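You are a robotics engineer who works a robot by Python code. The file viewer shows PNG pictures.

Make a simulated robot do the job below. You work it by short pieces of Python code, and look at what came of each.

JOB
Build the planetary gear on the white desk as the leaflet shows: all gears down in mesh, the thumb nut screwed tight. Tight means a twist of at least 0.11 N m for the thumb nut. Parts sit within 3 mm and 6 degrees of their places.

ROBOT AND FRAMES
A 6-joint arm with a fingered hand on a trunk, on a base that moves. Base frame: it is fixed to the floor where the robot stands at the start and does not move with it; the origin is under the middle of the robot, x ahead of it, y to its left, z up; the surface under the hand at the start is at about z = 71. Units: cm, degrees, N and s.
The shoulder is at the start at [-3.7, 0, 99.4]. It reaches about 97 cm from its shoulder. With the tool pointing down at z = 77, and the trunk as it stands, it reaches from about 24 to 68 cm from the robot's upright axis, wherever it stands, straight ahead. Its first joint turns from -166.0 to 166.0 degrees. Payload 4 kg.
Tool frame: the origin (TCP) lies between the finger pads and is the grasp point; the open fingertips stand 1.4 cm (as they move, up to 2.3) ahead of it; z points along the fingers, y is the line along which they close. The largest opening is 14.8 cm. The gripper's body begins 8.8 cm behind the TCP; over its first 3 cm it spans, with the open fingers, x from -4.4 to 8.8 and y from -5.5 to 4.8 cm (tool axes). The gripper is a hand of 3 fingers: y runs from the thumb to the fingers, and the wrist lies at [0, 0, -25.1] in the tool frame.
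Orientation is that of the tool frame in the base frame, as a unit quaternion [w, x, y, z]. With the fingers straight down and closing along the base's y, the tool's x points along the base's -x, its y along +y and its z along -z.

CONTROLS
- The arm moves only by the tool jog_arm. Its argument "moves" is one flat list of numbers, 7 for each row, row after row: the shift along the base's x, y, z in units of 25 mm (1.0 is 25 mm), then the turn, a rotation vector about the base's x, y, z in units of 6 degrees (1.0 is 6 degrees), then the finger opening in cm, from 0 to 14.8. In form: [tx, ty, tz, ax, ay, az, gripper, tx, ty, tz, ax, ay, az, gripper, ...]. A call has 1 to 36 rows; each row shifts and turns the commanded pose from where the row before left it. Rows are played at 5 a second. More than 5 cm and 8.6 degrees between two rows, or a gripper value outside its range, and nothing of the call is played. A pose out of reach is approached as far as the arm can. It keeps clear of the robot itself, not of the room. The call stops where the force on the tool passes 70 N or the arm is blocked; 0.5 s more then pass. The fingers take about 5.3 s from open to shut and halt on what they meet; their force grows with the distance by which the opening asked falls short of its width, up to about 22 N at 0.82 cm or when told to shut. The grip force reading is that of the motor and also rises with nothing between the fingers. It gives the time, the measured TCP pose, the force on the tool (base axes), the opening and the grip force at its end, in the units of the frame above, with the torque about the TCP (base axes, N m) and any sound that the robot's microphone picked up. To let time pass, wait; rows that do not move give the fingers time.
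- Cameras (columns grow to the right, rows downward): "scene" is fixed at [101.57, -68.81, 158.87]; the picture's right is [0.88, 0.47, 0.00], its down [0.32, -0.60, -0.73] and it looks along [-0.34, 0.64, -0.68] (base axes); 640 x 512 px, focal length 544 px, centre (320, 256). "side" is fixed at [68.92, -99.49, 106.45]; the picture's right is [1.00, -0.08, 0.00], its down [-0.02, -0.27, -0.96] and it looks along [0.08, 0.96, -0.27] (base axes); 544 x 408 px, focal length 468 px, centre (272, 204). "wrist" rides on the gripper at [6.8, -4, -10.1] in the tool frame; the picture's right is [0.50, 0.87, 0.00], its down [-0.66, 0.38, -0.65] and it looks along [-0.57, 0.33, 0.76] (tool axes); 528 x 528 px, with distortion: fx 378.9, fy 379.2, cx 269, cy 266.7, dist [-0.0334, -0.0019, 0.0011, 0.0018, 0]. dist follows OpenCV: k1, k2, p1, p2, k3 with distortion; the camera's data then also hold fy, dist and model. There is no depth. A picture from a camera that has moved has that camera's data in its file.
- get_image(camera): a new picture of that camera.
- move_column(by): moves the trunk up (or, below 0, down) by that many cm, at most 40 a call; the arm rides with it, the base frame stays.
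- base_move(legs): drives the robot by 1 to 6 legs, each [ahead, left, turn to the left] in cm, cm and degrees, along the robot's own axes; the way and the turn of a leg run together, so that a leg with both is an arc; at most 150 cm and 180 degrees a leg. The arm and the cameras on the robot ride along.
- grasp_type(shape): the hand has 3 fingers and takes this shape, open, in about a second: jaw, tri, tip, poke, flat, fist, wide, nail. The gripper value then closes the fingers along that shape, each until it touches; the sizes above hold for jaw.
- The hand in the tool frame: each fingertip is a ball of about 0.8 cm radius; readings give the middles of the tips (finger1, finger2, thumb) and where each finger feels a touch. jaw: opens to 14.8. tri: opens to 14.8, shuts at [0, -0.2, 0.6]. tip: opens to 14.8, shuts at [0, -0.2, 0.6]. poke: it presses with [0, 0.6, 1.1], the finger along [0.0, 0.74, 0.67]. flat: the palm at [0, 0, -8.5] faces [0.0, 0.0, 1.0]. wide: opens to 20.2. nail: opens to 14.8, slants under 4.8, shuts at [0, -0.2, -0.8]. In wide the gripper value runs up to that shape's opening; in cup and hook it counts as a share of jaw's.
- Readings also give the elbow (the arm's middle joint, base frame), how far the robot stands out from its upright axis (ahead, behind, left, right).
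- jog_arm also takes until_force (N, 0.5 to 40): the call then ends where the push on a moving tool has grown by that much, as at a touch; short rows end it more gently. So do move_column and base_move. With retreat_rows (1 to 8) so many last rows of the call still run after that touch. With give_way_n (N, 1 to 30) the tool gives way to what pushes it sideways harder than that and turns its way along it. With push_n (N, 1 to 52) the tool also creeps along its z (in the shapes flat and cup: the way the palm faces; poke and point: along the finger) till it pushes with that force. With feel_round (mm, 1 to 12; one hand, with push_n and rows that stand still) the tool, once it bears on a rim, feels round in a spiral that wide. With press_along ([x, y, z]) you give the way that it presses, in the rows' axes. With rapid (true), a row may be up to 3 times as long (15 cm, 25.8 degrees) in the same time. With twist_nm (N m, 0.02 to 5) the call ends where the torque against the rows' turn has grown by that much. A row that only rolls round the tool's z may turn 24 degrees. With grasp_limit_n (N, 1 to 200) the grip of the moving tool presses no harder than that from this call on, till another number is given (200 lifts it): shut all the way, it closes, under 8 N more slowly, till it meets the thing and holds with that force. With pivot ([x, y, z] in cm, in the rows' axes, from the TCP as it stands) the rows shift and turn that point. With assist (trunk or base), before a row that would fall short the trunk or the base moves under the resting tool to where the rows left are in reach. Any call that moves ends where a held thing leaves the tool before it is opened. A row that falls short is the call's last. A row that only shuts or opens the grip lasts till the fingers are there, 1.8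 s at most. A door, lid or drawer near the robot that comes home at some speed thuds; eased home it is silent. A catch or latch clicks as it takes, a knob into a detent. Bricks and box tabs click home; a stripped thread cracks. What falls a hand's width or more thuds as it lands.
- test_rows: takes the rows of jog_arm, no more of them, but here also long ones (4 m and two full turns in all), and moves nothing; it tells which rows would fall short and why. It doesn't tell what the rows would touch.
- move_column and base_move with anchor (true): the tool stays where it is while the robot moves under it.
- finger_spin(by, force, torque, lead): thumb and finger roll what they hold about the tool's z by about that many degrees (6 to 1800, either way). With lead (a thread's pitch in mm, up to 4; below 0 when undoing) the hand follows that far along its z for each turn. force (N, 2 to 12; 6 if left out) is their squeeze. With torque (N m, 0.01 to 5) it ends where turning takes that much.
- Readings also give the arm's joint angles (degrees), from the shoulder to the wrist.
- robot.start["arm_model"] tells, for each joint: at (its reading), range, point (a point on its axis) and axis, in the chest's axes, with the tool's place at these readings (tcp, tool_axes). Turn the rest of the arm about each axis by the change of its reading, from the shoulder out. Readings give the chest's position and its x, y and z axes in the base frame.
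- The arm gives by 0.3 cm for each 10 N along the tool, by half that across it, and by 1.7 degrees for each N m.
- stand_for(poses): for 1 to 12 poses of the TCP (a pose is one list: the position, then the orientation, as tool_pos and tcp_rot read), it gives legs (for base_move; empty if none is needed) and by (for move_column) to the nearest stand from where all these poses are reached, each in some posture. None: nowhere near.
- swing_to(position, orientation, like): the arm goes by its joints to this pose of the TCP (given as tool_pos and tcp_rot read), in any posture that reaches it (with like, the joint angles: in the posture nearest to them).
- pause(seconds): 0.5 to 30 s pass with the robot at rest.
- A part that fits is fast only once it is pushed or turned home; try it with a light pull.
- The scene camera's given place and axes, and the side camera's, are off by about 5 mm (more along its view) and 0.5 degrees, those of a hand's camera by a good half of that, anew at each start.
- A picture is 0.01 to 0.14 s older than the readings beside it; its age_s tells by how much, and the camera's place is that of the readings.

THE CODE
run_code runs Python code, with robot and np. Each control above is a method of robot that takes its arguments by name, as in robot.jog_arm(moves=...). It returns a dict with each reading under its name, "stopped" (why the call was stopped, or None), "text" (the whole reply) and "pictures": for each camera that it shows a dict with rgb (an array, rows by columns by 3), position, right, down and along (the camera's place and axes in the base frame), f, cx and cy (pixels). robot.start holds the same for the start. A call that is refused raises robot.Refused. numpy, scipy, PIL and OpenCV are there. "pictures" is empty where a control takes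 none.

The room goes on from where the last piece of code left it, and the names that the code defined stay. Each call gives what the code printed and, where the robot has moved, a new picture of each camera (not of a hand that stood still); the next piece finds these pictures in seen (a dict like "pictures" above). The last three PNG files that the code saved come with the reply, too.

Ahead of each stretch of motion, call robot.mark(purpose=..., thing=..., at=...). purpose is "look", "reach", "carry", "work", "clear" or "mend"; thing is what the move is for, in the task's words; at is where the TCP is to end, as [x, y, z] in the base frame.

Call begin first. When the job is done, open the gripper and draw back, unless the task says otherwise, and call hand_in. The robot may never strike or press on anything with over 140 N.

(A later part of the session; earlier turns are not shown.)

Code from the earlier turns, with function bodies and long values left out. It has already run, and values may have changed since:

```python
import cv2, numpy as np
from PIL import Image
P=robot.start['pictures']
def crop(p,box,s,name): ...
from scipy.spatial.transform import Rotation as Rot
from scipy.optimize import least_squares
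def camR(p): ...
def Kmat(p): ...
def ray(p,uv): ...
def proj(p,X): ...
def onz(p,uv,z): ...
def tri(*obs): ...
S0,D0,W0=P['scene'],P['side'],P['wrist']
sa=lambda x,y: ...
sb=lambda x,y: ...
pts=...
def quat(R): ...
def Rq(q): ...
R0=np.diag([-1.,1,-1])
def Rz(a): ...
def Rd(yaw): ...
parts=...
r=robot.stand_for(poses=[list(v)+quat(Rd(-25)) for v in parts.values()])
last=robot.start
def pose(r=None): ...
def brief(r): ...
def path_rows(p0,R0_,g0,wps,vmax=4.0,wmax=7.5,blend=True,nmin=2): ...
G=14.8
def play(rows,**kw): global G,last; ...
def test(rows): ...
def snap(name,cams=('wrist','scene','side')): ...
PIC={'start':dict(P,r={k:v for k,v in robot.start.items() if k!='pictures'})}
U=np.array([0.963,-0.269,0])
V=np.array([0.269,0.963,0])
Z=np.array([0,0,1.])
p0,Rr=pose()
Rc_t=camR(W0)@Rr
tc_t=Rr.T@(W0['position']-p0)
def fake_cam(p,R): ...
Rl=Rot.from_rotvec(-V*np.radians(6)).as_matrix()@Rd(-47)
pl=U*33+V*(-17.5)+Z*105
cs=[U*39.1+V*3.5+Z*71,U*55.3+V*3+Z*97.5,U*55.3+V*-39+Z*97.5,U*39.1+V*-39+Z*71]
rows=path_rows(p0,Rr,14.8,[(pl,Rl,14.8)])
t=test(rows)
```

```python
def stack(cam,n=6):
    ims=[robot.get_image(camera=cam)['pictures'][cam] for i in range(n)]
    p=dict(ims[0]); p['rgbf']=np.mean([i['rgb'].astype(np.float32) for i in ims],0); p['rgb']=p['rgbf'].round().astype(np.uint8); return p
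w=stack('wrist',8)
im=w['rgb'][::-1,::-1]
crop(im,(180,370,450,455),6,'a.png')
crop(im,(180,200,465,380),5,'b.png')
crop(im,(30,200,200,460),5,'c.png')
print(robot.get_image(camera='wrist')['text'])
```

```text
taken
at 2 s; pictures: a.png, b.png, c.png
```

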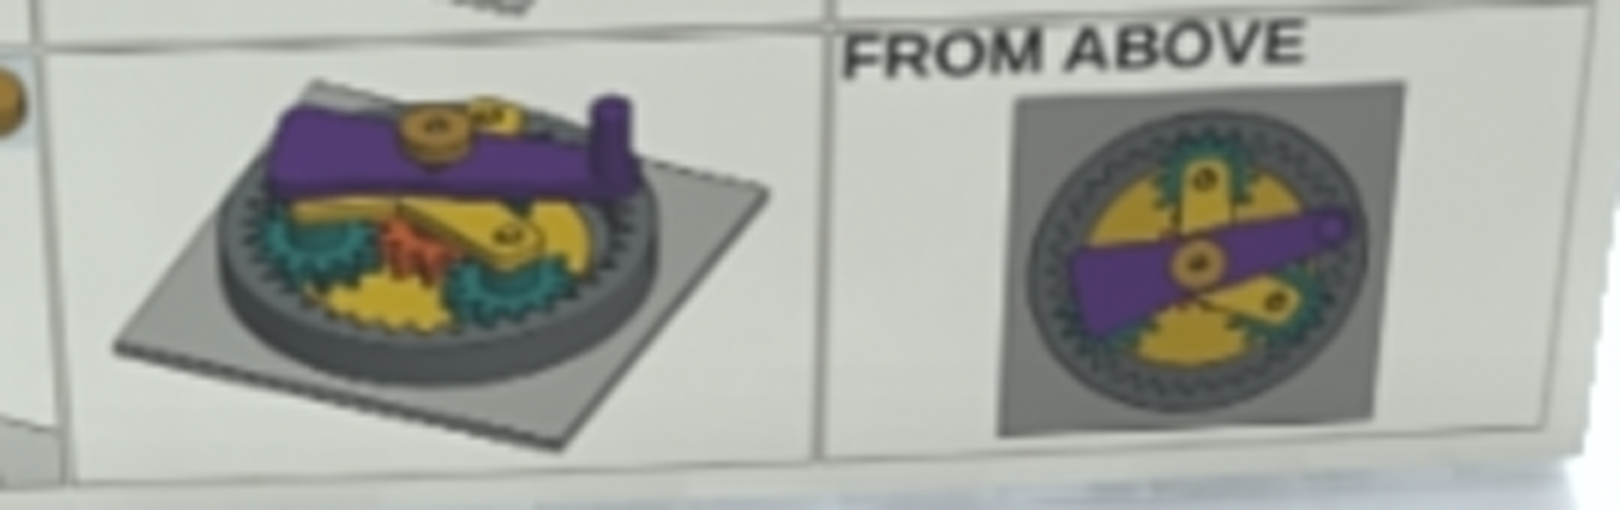

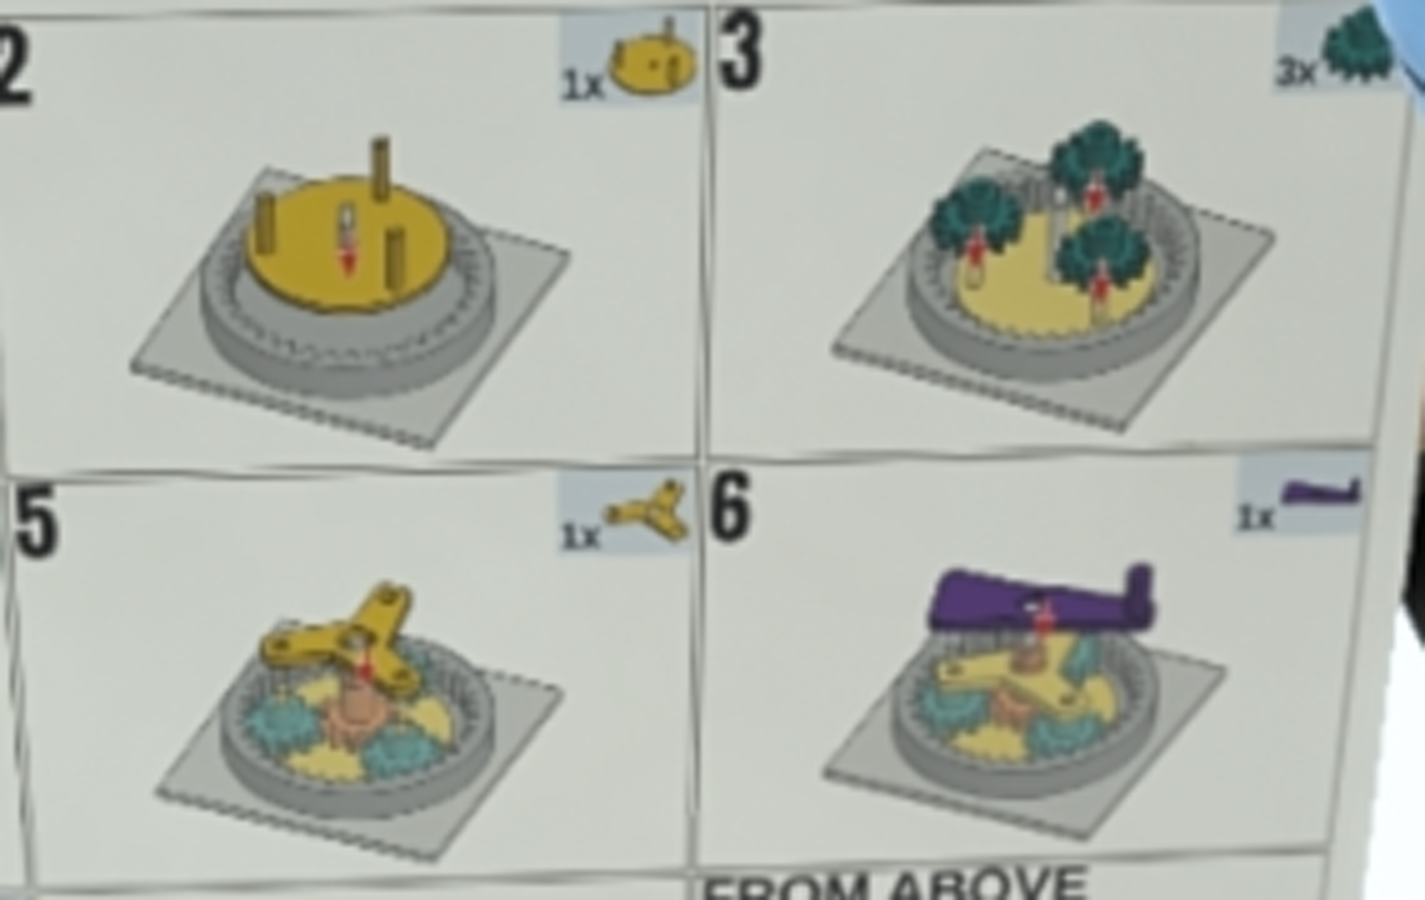

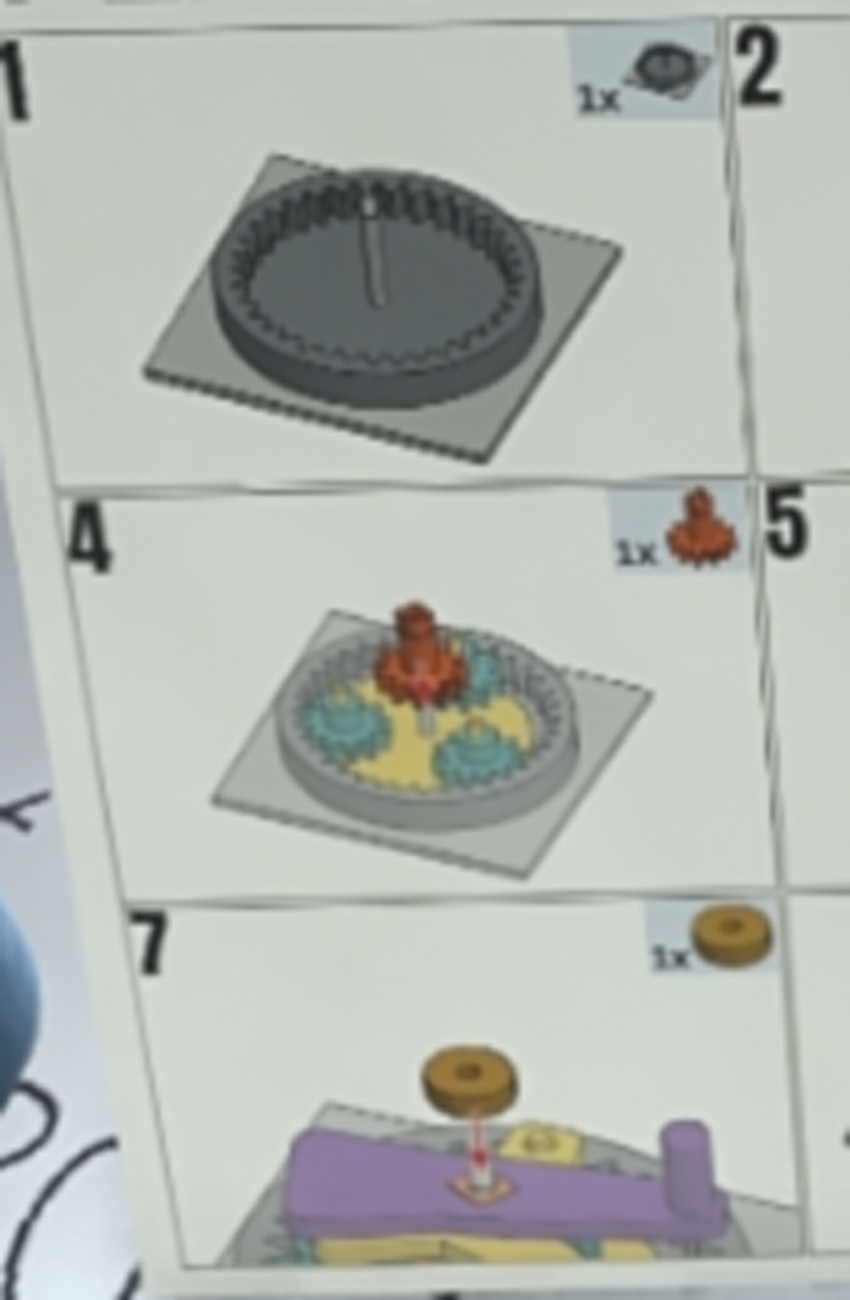

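```python
p0,Rr=pose()
def onerow(p,R,g=14.8):
    p0,Rr=pose()
    return [list((np.array(p)-p0)/2.5)+list(np.degrees(Rot.from_matrix(R@Rr.T).as_rotvec())/6)+[g]]
for x in (64,68,70,72,74,76,78,80,84):
    print(x,test(onerow([x,0,74],Rd(-60))).split('\n')[0])
for pt in [(90,-6,75),(93,-6,75),(96,-6,75),(100,-6,75),(104,-6,75),(108,-6,75),(112,-6,75)]:
    r=robot.stand_for(poses=[list(pt)+quat(Rd(-60))]); print(pt,r['legs'],r['by'], None if not r['legs'] else np.array(r['legs'][0][:2])@U[:2])
print(last['text'])
```

```text
64 every row is in reach
68 every row is in reach
70 would fall short: row 1 (row 1: the arm is stretched; short by 1.6 cm and 0.0 degrees; no clear posture reaches the last pose from here; it does with the base 10.0 cm ahead and 0.0 to the left; it does with the tool turned by [15.0, -26.0, 0.0] degrees about the base axes; with assist the robot looks for a place from which the rows are in reach)
72 would fall short: row 1 (row 1: the arm is stretched; short by 4.1 cm and 1.0 degrees; no clear posture reaches the last pose from here; it does with the base 10.0 cm ahead and 0.0 to the left; it does with the tool turned by [15.0, -26.0, 0.0] degrees about the base axes; with assist the robot looks for a place from which the rows are in reach)
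74 would fall short: row 1 (row 1: the arm is stretched; short by 6.7 cm and 1.0 degrees; no clear posture reaches the last pose from here; it does with the base 20.0 cm ahead and 0.0 to the left; it does with the tool turned by [15.0, -26.0, 0.0] degrees about the base axes; with assist the robot looks for a place from which the rows are in reach)
76 would fall short: row 1 (row 1: the arm is stretched; short by 9.2 cm and 2.0 degrees; no clear posture reaches the last pose from here; it does with the base 20.0 cm ahead and 0.0 to the left; with assist the robot looks for a place from which the rows are in reach)
78 would fall short: row 1 (row 1: the arm is stretched; short by 11.7 cm and 2.0 degrees; no clear posture reaches the last pose from here; it does with the base 20.0 cm ahead and 0.0 to the left; with assist the robot looks for a place from which the rows are in reach)
80 would fall short: row 1 (row 1: the arm is stretched; short by 14.1 cm and 3.0 degrees; no clear posture reaches the last pose from here; it does with the base 20.0 cm ahead and 0.0 to the left; with assist the robot looks for a place from which the rows are in reach)
84 would fall short: row 1 (row 1: the arm is stretched; short by 18.8 cm and 4.0 degrees; no clear posture reaches the last pose from here; it does with the base 30.0 cm ahead and 0.0 to the left; with assist the robot looks for a place from which the rows are in reach)
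(90, -6, 75) [[37.5, 15.0, 0.0]] -10.0 32.07749999999999
(93, -6, 75) [[37.5, 15.0, 0.0]] -10.0 32.07749999999999
(96, -6, 75) [[37.5, 15.0, 0.0]] -10.0 32.07749999999999
(100, -6, 75) [[37.5, 15.0, 0.0]] -10.0 32.07749999999999
(104, -6, 75) None None None
(108, -6, 75) None None None
(112, -6, 75) None None None
clock: 2.3
tool_pos: [27.21, -25.71, 104.95]
tcp_rot: [0.052, 0.4, 0.915, 0.007]
wrist_force: [-0.2, 0.7, 0.2]
wrist_torque: [0.03, 0.04, -0.02]
finger_gap: 14.8
grip_force: 0.0
shape: jaw
fingertips: [[7.16, 4.03, 0.54], [-7.11, 4.12, 0.59], [0.04, -8.21, 0.67]]
joint angles: [48.8, -8.1, 0.0, 107.7, 12.7, 68.1, -94.9]
elbow: [2.92, 1.1, 136.15]
joints allow a turn about the tool's z of: [260.0, -70.0]
trunk travel left (down, up): [-14.3, 17.4]
robot x, y, heading: [-0.16, 0.02, 0.2]
stands out: [36.3, 31.6, 33.5, 32.5]
chest position: [-6.66, 0.03, 99.91]
chest axes: [[0.9801, 0.0, -0.1986], [0.0, 1.0, -0.0001], [0.1986, 0.0001, 0.9801]]
at 2 s; pictures: scene, wrist, side
```

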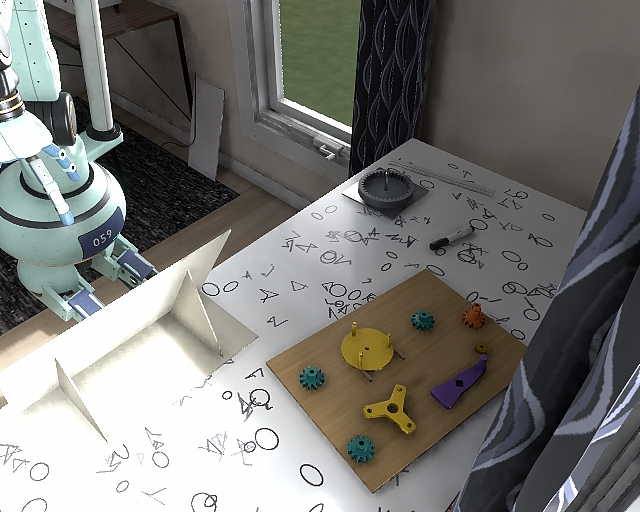

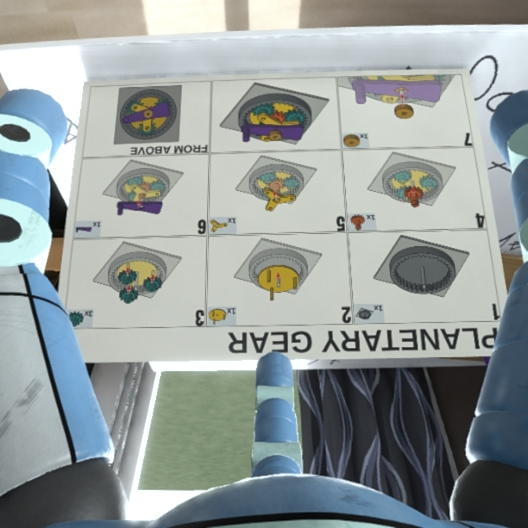

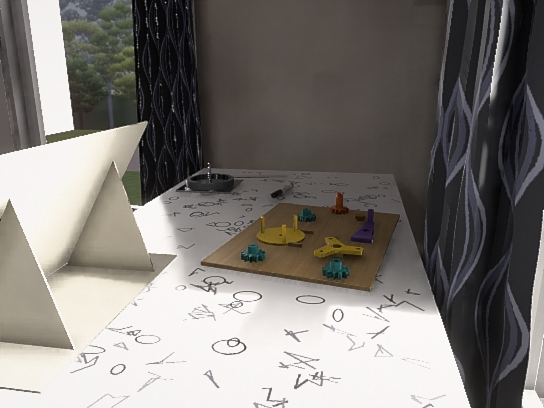

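```python
p0,Rr=pose(); w=PIC['leaf']['wrist']; print(camR(w)@Rr,Rr.T@(w['position']-p0))
rows=path_rows(p0,Rr,14.8,[([33,-13,105],Rd(-25),14.8),([37,4,105],Rd(0),14.8)])
t=test(rows);print(len(rows),t)
if 'fall short' not in t:
    robot.mark(purpose='reach',thing='carrier',at=[74,9,95])
    play(rows); brief(last); snap('v1')
    last=robot.move_column(by=-10); print(last['text']); snap('v2')
```

```text
[[ 0.5   0.87  0.  ]
 [-0.65  0.38 -0.65]
 [-0.57  0.33  0.76]] [  6.73  -3.87 -10.21]
10 every row is in reach
fingertips at the last pose, as now bent (base frame): [[29.9, 8.1, 104.4], [44.1, 8.1, 104.5], [37.0, -4.2, 104.5]]
  stopped : None
  clock : 4.8
  tool_pos : [37.08, 3.99, 104.96]
  tcp_rot : [0.0, -0.002, 1.0, -0.001]
  wrist_force : [0.2, 0.4, -0.3]
  wrist_torque : [0.03, -0.01, -0.02]
  finger_gap : 14.8
  grip_force : 0.1
  shape : jaw
  fingertips : [[7.16, 4.03, 0.54], [-7.11, 4.12, 0.59], [0.04, -8.21, 0.67]]
  joint angles : [-7.0, -6.8, 0.0, 102.2, -1.6, 73.2, -82.8]
  joints allow a turn about the tool's z of : [250.0, -90.0]
  robot x, y, heading : [-0.16, 0.02, 0.2]
  chest position : [-6.67, 0.01, 99.91]
clock: 6.6
tool_pos: [37.11, 4.0, 95.08]
tcp_rot: [0.002, -0.001, 1.0, -0.001]
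wrist_force: [-1.3, 0.0, 0.2]
wrist_torque: [0.02, 0.0, 0.01]
finger_gap: 14.8
grip_force: 0.0
shape: jaw
fingertips: [[7.16, 4.03, 0.54], [-7.11, 4.12, 0.59], [0.04, -8.21, 0.67]]
joint angles: [-7.7, -12.2, 0.0, 104.5, -2.0, 73.8, -82.1]
elbow: [2.93, -0.54, 125.82]
trunk travel left (down, up): [-4.3, 27.4]
robot x, y, heading: [-0.16, 0.02, 0.2]
stands out: [45.3, 31.3, 33.5, 26.0]
chest position: [-4.87, -0.06, 89.55]
chest axes: [[0.9712, 0.0, -0.2383], [0.0, 1.0, 0.0], [0.2383, 0.0, 0.9712]]
at 7 s; pictures: scene, wrist, side
```

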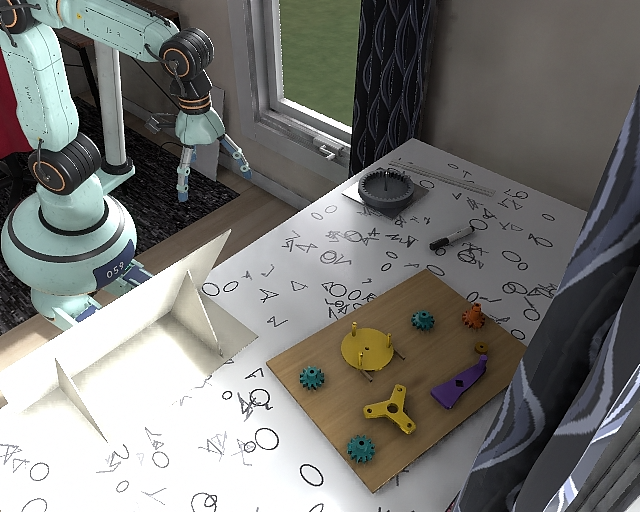

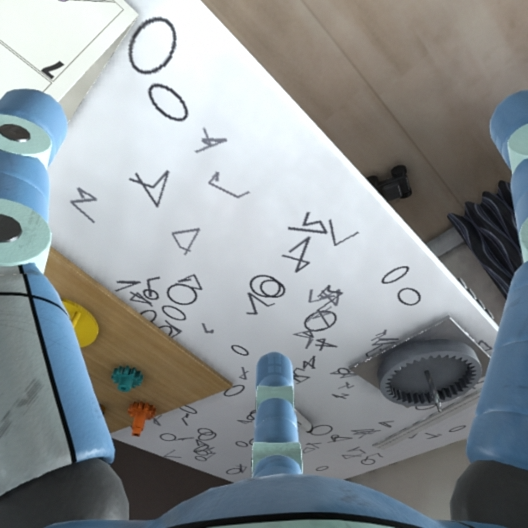

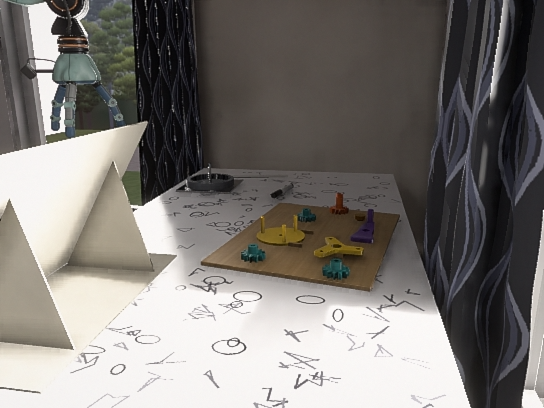

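```python
for z in (73,78,84):
  for x in (64,66,67,68,69,70):
    print(z,x,test(onerow([x,0,z],Rd(-20))).split('\n')[0][:110])
S=PIC['v2']['scene']
def overlay(p,box,s,curves,name,pts=()):
    x0,y0,x1,y1=box
    c=cv2.resize(np.ascontiguousarray(p['rgb'][y0:y1,x0:x1]),None,fx=s,fy=s,interpolation=cv2.INTER_CUBIC)
    f=lambda X:((proj(p,X)-[x0,y0]+.5)*s-.5)
    for X in curves:
        col=(255,0,0)
        if isinstance(X,tuple): X,col=X
        cv2.polylines(c,[np.round(f(X)*16).astype(np.int32)],False,col,1,cv2.LINE_AA,4)
    for X in pts:
        u=np.round(f(X)[0]).astype(int); cv2.drawMarker(c,tuple(int(a) for a in u),(255,0,255),cv2.MARKER_CROSS,10,1)
    if name: Image.fromarray(c).save(name)
    return c
def circ(c,r,R=np.eye(3),n=72):
    a=np.linspace(0,2*np.pi,n+1); return np.array(c)+(np.c_[np.cos(a),np.sin(a),0*a]*r)@R.T
Rch=np.array(last['chest axes']).T; j1=np.array(last['chest position'])+Rch@[3,0,-16.75]; print(j1)
overlay(S,(0,130,180,350),5,[circ(j1+Rch[:,2]*h,r,Rch) for h,r in[(0,9),(-6,15),(-10,18)]],'a.png',pts=[j1+Rch[:,2]*16.75])
for pt in [(99,0,74),(97,-6.6,74),(86.3,-26.4,76),(88,-30,76),(102,3,74),(104,10,74)]:
    r=robot.stand_for(poses=[list(pt)+quat(Rd(-30))]); print(pt,r['legs'],r['by'], None if not r['legs'] else np.array(r['legs'][0][:2])@U[:2])
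```

```text
73 64 every row is in reach
73 66 every row is in reach
73 67 every row is in reach
73 68 every row is in reach
73 69 every row is in reach
73 70 every row is in reach
78 64 every row is in reach
78 66 every row is in reach
78 67 every row is in reach
78 68 every row is in reach
78 69 every row is in reach
78 70 would fall short: row 1 (row 1: the arm is stretched; short by 1.1 cm and 1.0 degrees; no clear posture reache
84 64 every row is in reach
84 66 every row is in reach
84 67 every row is in reach
84 68 would fall short: row 1 (row 1: the arm is stretched; short by 0.3 cm and 0.0 degrees; the last pose is in rea
84 69 would fall short: row 1 (row 1: the arm is stretched; short by 1.4 cm and 1.0 degrees; the last pose is in rea
84 70 would fall short: row 1 (row 1: the arm is stretched; short by 2.6 cm and 1.0 degrees; the last pose is in rea
[-5.95 -0.06 72.57]
(99, 0, 74) [[37.5, 15.0, 0.0]] 0.0 32.07749999999999
(97, -6.6, 74) [[37.5, 15.0, 0.0]] 0.0 32.07749999999999
(86.3, -26.4, 76) [[30.0, -15.0, 0.0], [0.0, 0.0, -15.0]] 0.0 32.925000000000004
(88, -30, 76) [[30.0, -15.0, 0.0], [0.0, 0.0, -15.0]] 0.0 32.925000000000004
(102, 3, 74) [[37.5, 15.0, 0.0]] 0.0 32.07749999999999
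(104, 10, 74) None None None
at 7 s; pictures: scene, wrist, side, a.png
```

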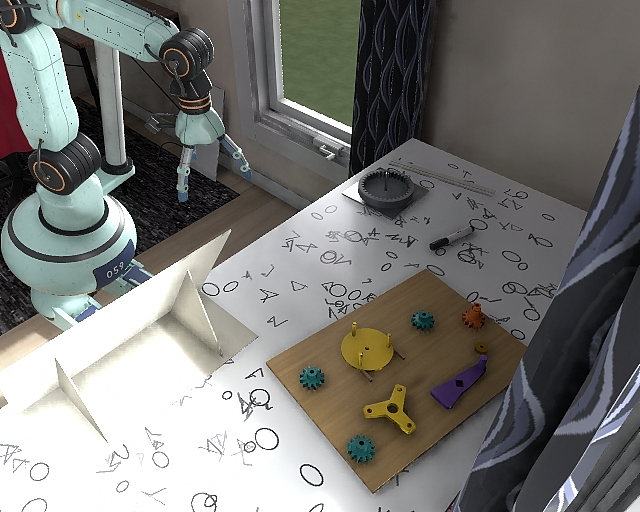

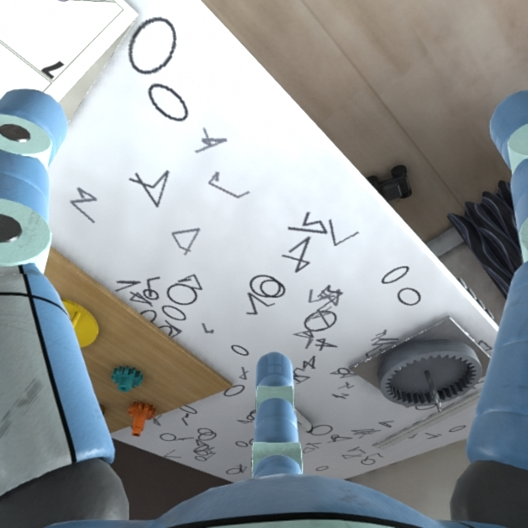

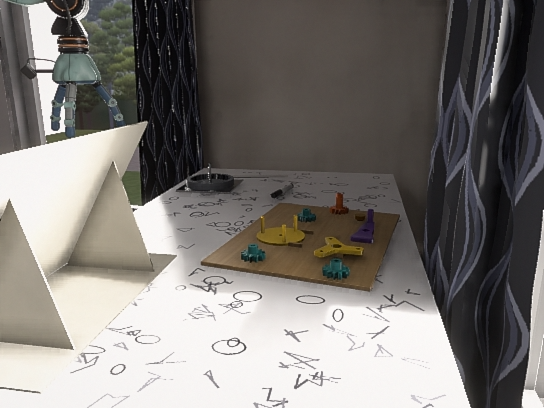

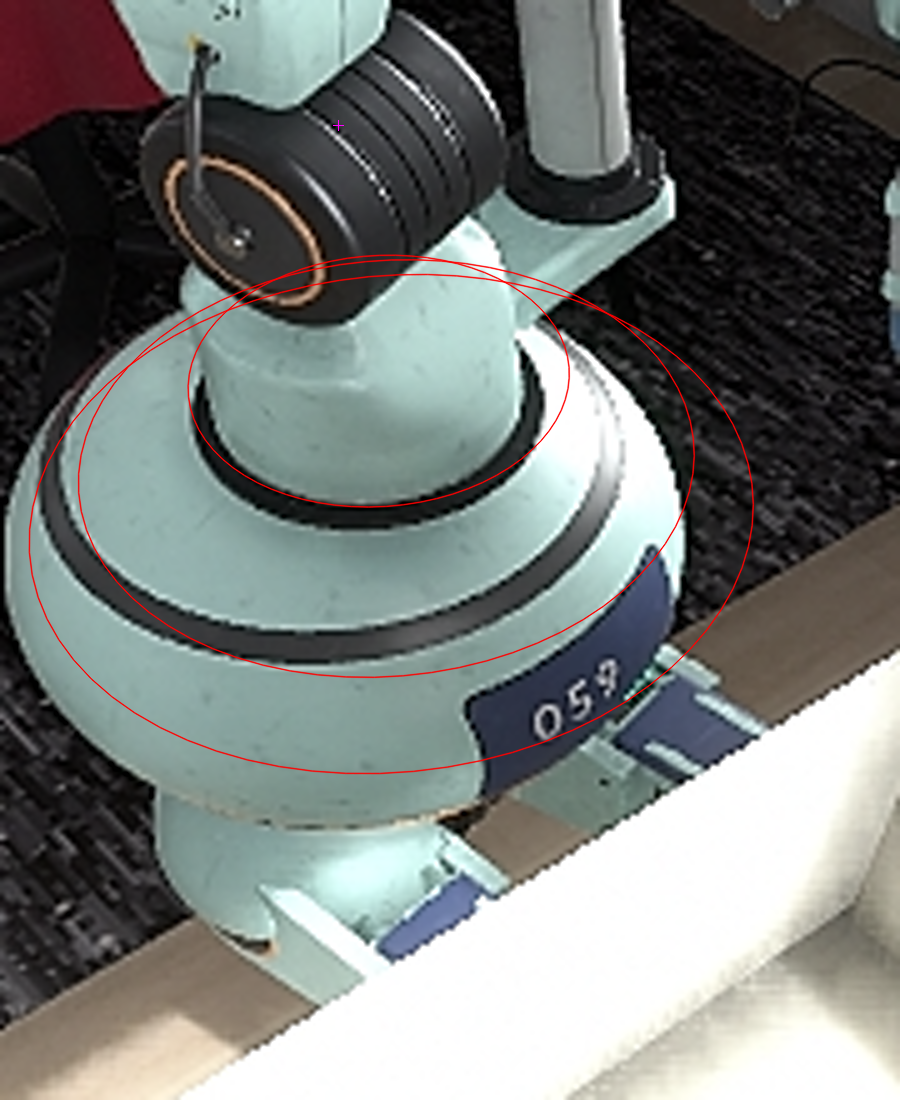

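```python
off=np.array([35.3,14.6,0])
for k,v in parts.items():
    for dz in (0,9):
        print(k,dz,test(onerow(np.array(v)-off+[0,0,dz],Rd(-20))).split('\n')[0][:110])
robot.mark(purpose='reach',thing='carrier',at=[72.4,18.6,95])
last=robot.base_move(legs=[[35.2,14.5,0]]); print(last['text']); d=snap('v3')
```

```text
house 0 every row is in reach
house 9 every row is in reach
houseup 0 every row is in reach
houseup 9 every row is in reach
carrier 0 every row is in reach
carrier 9 every row is in reach
pl1 0 every row is in reach
pl1 9 every row is in reach
pl2 0 every row is in reach
pl2 9 every row is in reach
pl3 0 every row is in reach
pl3 9 every row is in reach
sun 0 every row is in reach
sun 9 every row is in reach
nut 0 every row is in reach
nut 9 every row is in reach
crank 0 every row is in reach
crank 9 every row is in reach
spider 0 every row is in reach
spider 9 every row is in reach
clock: 9.1
tool_pos: [72.24, 18.85, 95.04]
tcp_rot: [0.001, -0.001, 1.0, -0.001]
wrist_force: [-0.4, 0.6, 0.2]
wrist_torque: [-0.03, 0.01, -0.02]
finger_gap: 14.8
grip_force: 0.1
shape: jaw
fingertips: [[7.16, 4.03, 0.54], [-7.11, 4.12, 0.59], [0.04, -8.21, 0.67]]
joint angles: [-7.6, -12.2, 0.0, 104.5, -2.0, 73.8, -82.1]
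elbow: [38.45, 14.39, 125.94]
trunk travel left (down, up): [-4.3, 27.4]
robot x, y, heading: [35.04, 14.56, 0.3]
stands out: [45.2, 31.3, 33.5, 26.0]
chest position: [30.39, 14.78, 89.44]
chest axes: [[0.9713, 0.0001, -0.238], [0.0, 1.0, 0.0001], [0.238, -0.0001, 0.9713]]
at 9 s; pictures: scene, wrist, side
```

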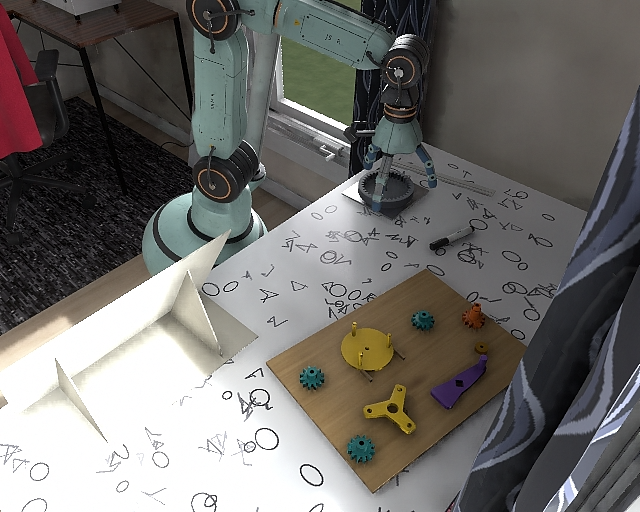

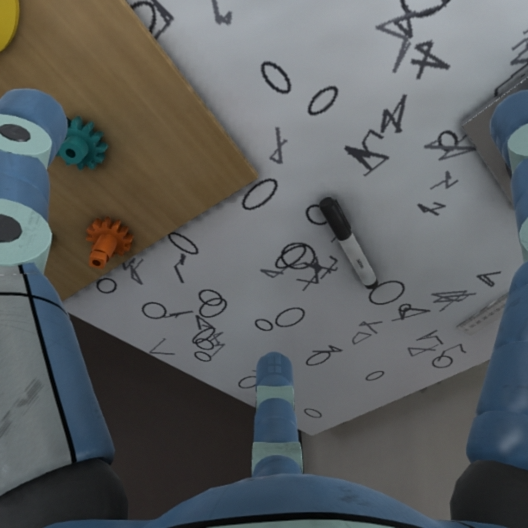

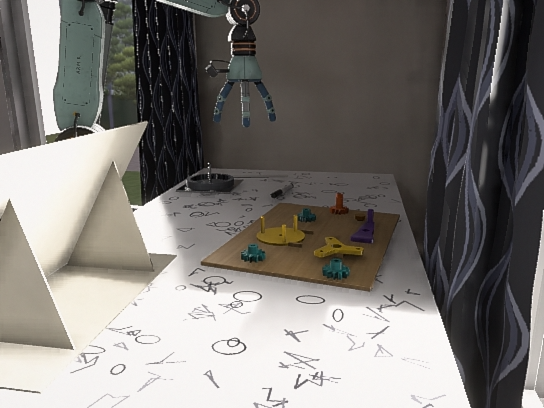

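```python
# calibration: wrist correction in camera axes (rotvec deg, shift cm); fixed cameras likewise
CAL={'wrist':np.zeros(6),'scene':np.zeros(6),'side':np.zeros(6),'zd':71.3}
def corr(p,c):
    M=camR(p); u,_,vt=np.linalg.svd(M); M=u@vt
    M2=Rot.from_rotvec(np.radians(c[:3])).as_matrix()@M
    return dict(p,position=np.array(p['position'])+M.T@c[3:],right=M2[0],down=M2[1],along=M2[2])
VC={}
def cam(name,c='wrist',own=True):
    p=corr(PIC[name][c],CAL[c])
    if own and c=='wrist' and name in VC: p=corr(p,VC[name])
    return p
def rect(p,z,x0,x1,y0,y1,res,img=None):
    xs=np.arange(x0,x1,res);ys=np.arange(y1,y0,-res)
    X,Y=np.meshgrid(xs,ys); Pw=np.c_[X.ravel(),Y.ravel(),np.full(X.size,z)]
    c=(Pw-p['position'])@camR(p).T
    uv=proj(p,Pw); bad=(c[:,2]<1)|(np.hypot(c[:,0],c[:,1])>1.3*c[:,2]); uv[bad]=-100
    uv=uv.reshape(X.shape+(2,)).astype(np.float32)
    return cv2.remap(p['rgb'] if img is None else img,uv[...,0],uv[...,1],cv2.INTER_CUBIC)
def matches(a,ca,b,cb,box=(35,110,-45,72),res=0.08,half=32,srch=28,thr=0.8):
    pa,pb=cam(a,ca),cam(b,cb); z=CAL['zd']
    def prep(p):
        g=cv2.cvtColor(rect(p,z,*box,res),cv2.COLOR_RGB2GRAY).astype(np.float32)
        g1=cv2.GaussianBlur(g,(0,0),1.8); bg=cv2.GaussianBlur(cv2.dilate(g1,np.ones((15,15))),(0,0),5)
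        return g1/(bg+3),g
    A,ga=prep(pa);B,gb=prep(pb)
    cs=cv2.goodFeaturesToTrack(A,500,0.005,30,blockSize=21)
    out=[]
    for x,y in cs[:,0].astype(int):
        m=half+srch
        if x<m or y<m or x>=A.shape[1]-m or y>=A.shape[0]-m: continue
        if ga[y-half:y+half,x-half:x+half].min()<1: continue
        Xw=np.array([box[0]+x*res,box[3]-y*res,z])
        if not ondesk(Xw): continue
        r=cv2.matchTemplate(B[y-m:y+m+1,x-m:x+m+1],A[y-half:y+half+1,x-half:x+half+1],cv2.TM_CCOEFF_NORMED)
        _,mx,_,(i,j)=cv2.minMaxLoc(r)
        if mx<thr or min(i,j)==0 or max(i,j)==2*srch: continue
        di=0.5*(r[j,i-1]-r[j,i+1])/(r[j,i-1]-2*r[j,i]+r[j,i+1]); dj=0.5*(r[j-1,i]-r[j+1,i])/(r[j-1,i]-2*r[j,i]+r[j+1,i])
        Xb=Xw+np.array([(i+di-srch)*res,-(j+dj-srch)*res,0])
        out.append((a,ca,proj(pa,Xw)[0],b,cb,proj(pb,Xb)[0]))
    return out
BOARD=np.array([[62.85,-18.72],[91,-31.8],[109.3,6.6],[81.15,19.7]],np.float32)
def ondesk(X):
    if X@U<38 or X@U>100: return False
    if cv2.pointPolygonTest(BOARD,(float(X[0]),float(X[1])),True)>-3.5: return False
    if np.hypot(X[0]-61.5,X[1]-43.5)<13: return False
    if X@V<7 and X@U<62: return False
    return True
M=[]
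for n in('start','v1','v2','v3'):
    m=matches(n,'wrist','leaf','scene'); print(n,len(m)); M+=m
for a,b in(('start','v1'),('v1','v2'),('v3','v1'),('v3','v2')):
    m=matches(a,'wrist',b,'wrist'); print(a,b,len(m)); M+=m
m=matches('leaf','scene','leaf','side',thr=0.7);print(len(m)); M+=m
Image.fromarray(np.hstack([rect(cam('v1'),71.3,35,110,-45,72,.15),rect(cam('v3'),71.3,35,110,-45,72,.15),rect(cam('leaf','scene'),71.3,35,110,-45,72,.15)])).save('a.png')
p,R=pose(); 
def ball(p,c,r):
    v=c-p['position'];dist=np.linalg.norm(v);v/=dist; a=np.cross(v,[0.3,0.2,1]);a/=np.linalg.norm(a);b=np.cross(v,a)
    return circ(c-v*r*r/dist,r*np.sqrt(1-(r/dist)**2),np.c_[a,b,v])
w=cam('v3')
overlay(w,(0,0,528,528),2,[ball(w,p+R@np.array(t),0.8) for t in last['fingertips']],'b.png')
```

```text
start 62
v1 69
v2 67
v3 46
start v1 68
v1 v2 76
v3 v1 34
v3 v2 28
4
at 9 s; pictures: a.png, b.png
```

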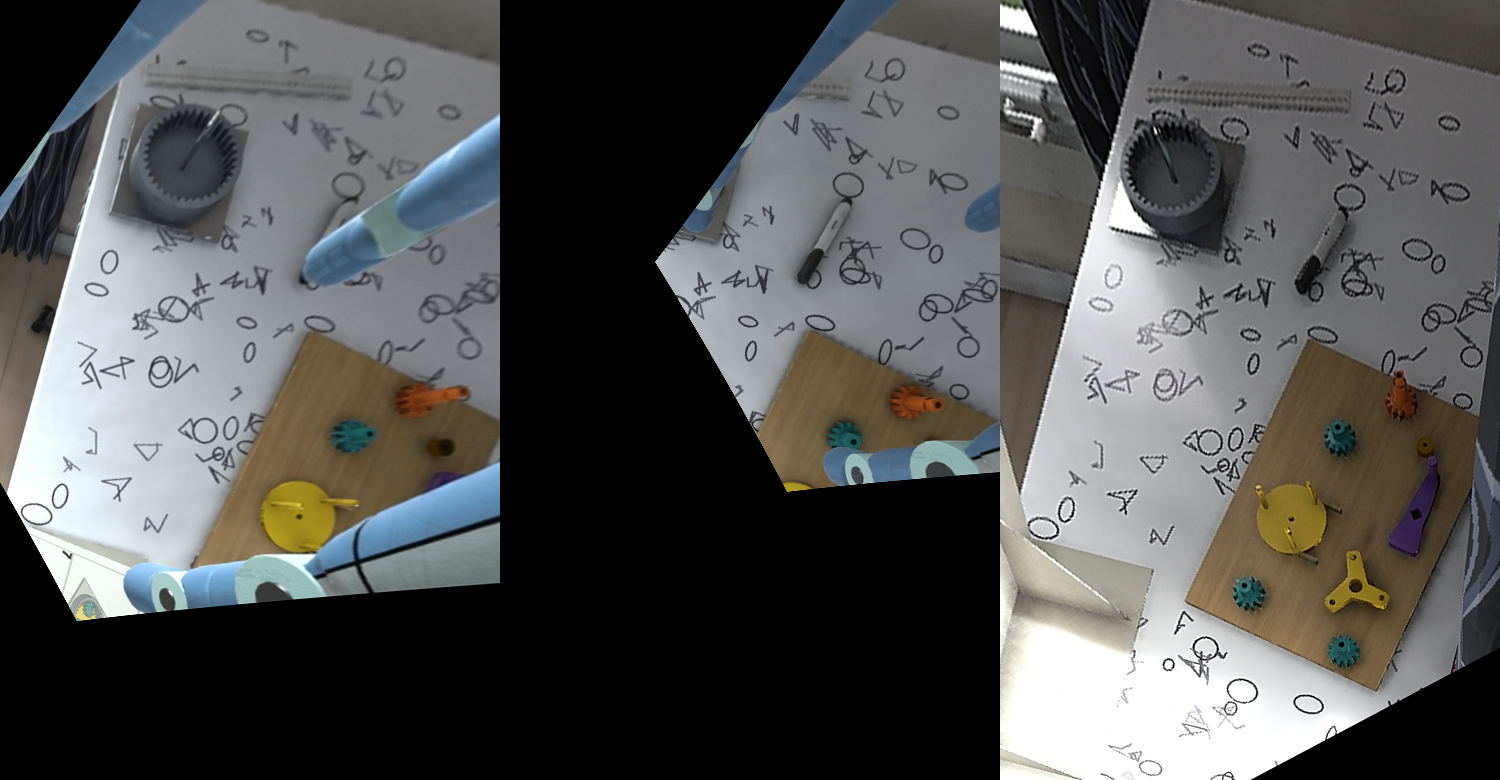

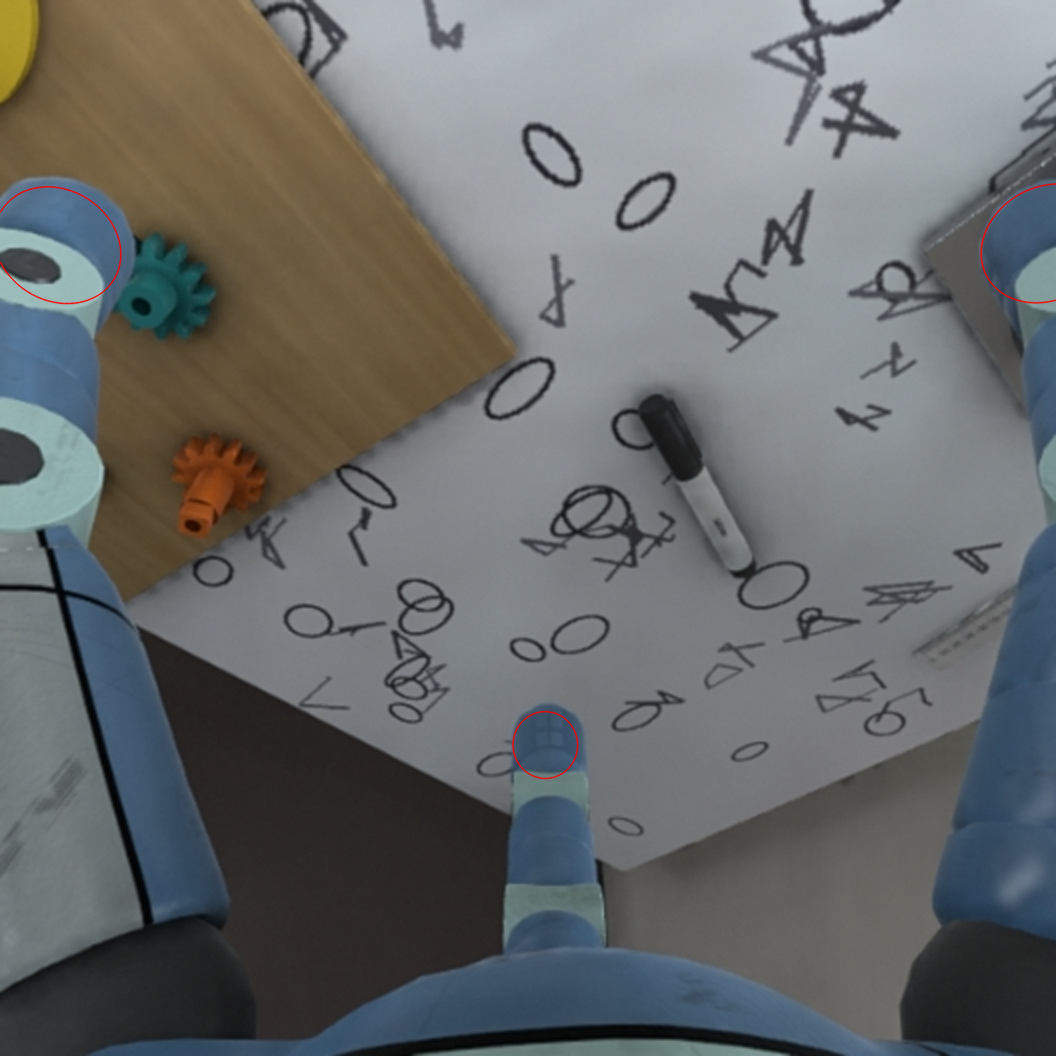

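```python
def rays(p,uv):
    x=cv2.undistortPoints(np.array(uv,float).reshape(-1,1,2),Kmat(p),np.array(p.get('dist',np.zeros(5)),float))[:,0]
    v=np.c_[x,np.ones(len(x))]@camR(p); return v/np.linalg.norm(v,axis=1)[:,None]
def onzs(p,uv,z):
    v=rays(p,uv);o=np.array(p['position']); return o+v*((z-o[2])/v[:,2])[:,None]
TIE=[[('leaf','scene',sa(*a)),('leaf','side',sb(*b))] for a,b in pts.values()]
TIE+=[[('leaf','scene',(231,229)),('leaf','side',(148,121))],[('leaf','scene',(258,337)),('leaf','side',(177,255))]]
EXTRA=[]
def bundle(M,verbose=True,sp=0.06,sr=0.15):
    groups={}
    for a,ca,ua,b,cb,ub in M: groups.setdefault((a,ca,b,cb),[]).append(np.r_[ua,ub])
    groups={k:np.array(v) for k,v in groups.items()}
    views=sorted({k[0] for k in groups if k[1]=='wrist'}|{k[2] for k in groups if k[3]=='wrist'}|{o[0] for t in TIE for o in t if o[1]=='wrist'})
    def setx(x):
        CAL['wrist'],CAL['scene'],CAL['side'],CAL['zd']=x[:6],x[6:12],x[12:18],x[18]
        for i,n in enumerate(views): VC[n]=x[19+6*i:25+6*i]
    def res(x,rep=False):
        setx(x); out=[]; cc={}
        def C(a,c):
            if (a,c) not in cc: cc[a,c]=cam(a,c)
            return cc[a,c]
        for (a,ca,b,cb),g in groups.items():
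            e=proj(C(b,cb),onzs(C(a,ca),g[:,:2],CAL['zd']))-g[:,2:]
            n=np.linalg.norm(e,axis=1)/0.5
            if rep: print(a,ca,b,cb,len(g),'med px',round(np.median(n)*.5,2))
            out.append((e/0.5*np.sqrt(np.log1p(n*n)/(n*n+1e-12))[:,None]).ravel())
        for t in TIE:
            obs=[(C(a,c),uv) for a,c,uv in t]; A=np.zeros((3,3));b=np.zeros(3)
            for p,uv in obs:
                o,v=ray(p,uv);Mm=np.eye(3)-np.outer(v,v); wt=1. if 'dist' not in p else 10.; A+=Mm*wt;b+=Mm@o*wt
            X=np.linalg.solve(A,b)
            out+= [(proj(p,X)[0]-uv)/0.7 for p,uv in obs]
        for f in EXTRA: out.append(f())
        out+=[x[:3]/.25,x[3:6]/.25,x[6:9]/.5,x[9:12]/[.5,.5,1],x[12:15]/.5,x[15:18]/[.5,.5,1],[(x[18]-71)/1]]
        out.append((x[19:].reshape(-1,6)/([sr]*3+[sp]*3)).ravel())
        return np.concatenate(out)
    x0=np.r_[CAL['wrist'],CAL['scene'],CAL['side'],CAL['zd'],np.concatenate([VC.get(n,np.zeros(6)) for n in views])]
    s=least_squares(res,x0,diff_step=None,x_scale=0.1,max_nfev=40)
    res(s.x,verbose); sd=np.sqrt(np.diag(np.linalg.inv(s.jac.T@s.jac)))
    print(CAL); print('sd',sd[:19])
    if verbose:
        for n in views: print(n,VC[n])
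bundle(M,False)
M=[]
for n in('start','v1','v2','v3'): M+=matches(n,'wrist','leaf','scene',srch=10)
for a,b in(('start','v1'),('v2','v1'),('v3','v1'),('v3','v2')): M+=matches(a,'wrist',b,'wrist',srch=10)
M+=matches('leaf','scene','leaf','side',thr=0.7,srch=20)
bundle(M)
S,D=cam('leaf','scene'),cam('leaf','side')
for k,(a,b) in pts.items(): print(k,*tri((S,sa(*a)),(D,sb(*b))))
print('shaft top',*tri((S,(386.5,169)),(D,sb(196,66))))
```

```text
{'wrist': array([ 0.02, -0.1 ,  0.05,  0.  ,  0.05, -0.03]), 'scene': array([-0.46, -0.29, -0.44, -0.07, -0.1 ,  0.15]), 'side': array([ 0.37, -0.16, -0.1 ,  0.04,  0.19, -0.15]), 'zd': np.float64(70.76813305339479)}
sd [0.08 0.11 0.1  0.23 0.22 0.22 0.06 0.13 0.08 0.3  0.24 0.33 0.29 0.21 0.29 0.34 0.39 0.4  0.23]
start wrist leaf scene 65 med px 0.06
v1 wrist leaf scene 79 med px 0.06
v2 wrist leaf scene 69 med px 0.06
v3 wrist leaf scene 49 med px 0.07
start wrist v1 wrist 68 med px 0.05
v2 wrist v1 wrist 77 med px 0.06
v3 wrist v1 wrist 36 med px 0.06
v3 wrist v2 wrist 31 med px 0.07
leaf scene leaf side 40 med px 0.09
{'wrist': array([ 0.03, -0.12,  0.05,  0.01,  0.07, -0.05]), 'scene': array([-0.45, -0.31, -0.44, -0.12, -0.16,  0.16]), 'side': array([ 0.21, -0.11, -0.23,  0.11,  0.37, -0.1 ]), 'zd': np.float64(70.80816204311553)}
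sd [0.08 0.11 0.1  0.23 0.21 0.22 0.06 0.12 0.07 0.28 0.23 0.32 0.06 0.11 0.11 0.26 0.24 0.35 0.22]
start [ 0.09  0.01 -0.01 -0.    0.05 -0.02]
v1 [-0.13 -0.12 -0.01 -0.06  0.01  0.01]
v2 [ 0.05  0.06  0.03  0.06 -0.05  0.  ]
v3 [ 0.    0.    0.01  0.   -0.    0.  ]
pl1 [ 72.25 -16.33  74.37] [array([0.1, 0.1]), array([-0.1, -0. ])]
pl2 [86.05  6.57 74.43] [array([0.1, 0.1]), array([-0.1, -0.1])]
pl3 [ 86.33 -25.19  74.43] [array([-0.1, -0.2]), array([0.2, 0.1])]
sun [95.2  11.86 76.71] [array([-0.2, -0.2]), array([0.2, 0.1])]
nut [98.74  4.86 73.13] [array([0. , 0.1]), array([-0.1, -0. ])]
crankhole [97.35 -5.   72.72] [array([0.1, 0.1]), array([-0.1, -0. ])]
knob [99.86  0.45 75.7 ] [array([0.2, 0.2]), array([-0.2, -0.1])]
spider [ 88.46 -16.18  73.6 ] [array([0.3, 0.3]), array([-0.3, -0.2])]
carrier [78.66 -5.16 72.25] [array([0. , 0.1]), array([-0.1, -0. ])]
pinA [74.91 -3.29 75.94] [array([-0.2, -0.2]), array([0.2, 0.1])]
pinB [82.13 -2.74 75.85] [array([-0., -0.]), array([0., 0.])]
pinC [78.98 -9.49 75.88] [array([-0.4, -0.4]), array([0.4, 0.2])]
bc1 [ 62.43 -16.88  71.5 ] [array([0.1, 0.1]), array([-0.1, -0. ])]
bc2 [ 91.03 -30.73  71.74] [array([-0.2, -0.2]), array([0.2, 0.1])]
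bc3 [81.32 22.39 71.56] [array([-0.4, -0.4]), array([0.4, 0.2])]
shaft top [61.3  46.31 78.48] [array([0.2, 0.2]), array([-0.2, -0.1])]
at 9 s; pictures: none, as the robot has not moved
```

```python
def go(wps,check=True,vmax=4.0,wmax=7.5,**kw):
    p0,Rr=pose()
    rows=path_rows(p0,Rr,G,wps,vmax=vmax,wmax=wmax)
    if check:
        t=test(rows[:36])
        if 'fall short' in t: print('NOT PLAYED',t); return None
    r=play(rows,**kw)
    p,R=pose(); print(len(rows),'rows; pos',p,'err',p-np.array(wps[-1][0]),'rot err',np.degrees(Rot.from_matrix(R@wps[-1][1].T).as_rotvec()),'F',r['wrist_force'],'gap',r['finger_gap'],'grip',r['grip_force'])
    return r
def mark(purpose,thing,at): robot.mark(purpose=purpose,thing=thing,at=[float(round(x,2)) for x in at])
def yaw_of(R): 
    M=R@R0.T; return np.degrees(np.arctan2(M[1,0]-M[0,1],M[0,0]+M[1,1]))
mark('reach','carrier',(78.66,-5.16,75.6))
go([([78.66,-5.16,82],Rd(4.3),12.5)])
d=snap('c1'); brief(last)
crop(d['wrist'],(0,0,528,528),2,'a.png')
```

```text
9 rows; pos [78.73 -5.16 81.96] err [ 0.07  0.   -0.04] rot err [-0.11 -0.    0.06] F [0.2, 0.3, 0.0] gap 12.37 grip 0.0
  stopped : None
  clock : 11.5
  tool_pos : [78.73, -5.16, 81.96]
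  tcp_rot : [0.0, -0.038, 0.999, -0.001]
  wrist_force : [0.2, 0.3, 0.0]
  wrist_torque : [0.01, 0.0, 0.03]
  finger_gap : 12.37
  grip_force : 0.0
  shape : jaw
  fingertips : [[6.15, 3.5, 0.55], [-6.09, 3.47, 0.55], [-0.08, -7.1, 0.64]]
  joint angles : [26.7, 10.5, 0.0, 98.2, 7.1, 59.0, -124.1]
  joints allow a turn about the tool's z of : [290.0, -40.0]
  robot x, y, heading : [35.09, 14.58, 0.3]
  chest position : [30.5, 14.71, 89.46]
at 11 s; pictures: scene, wrist, side, a.png
```

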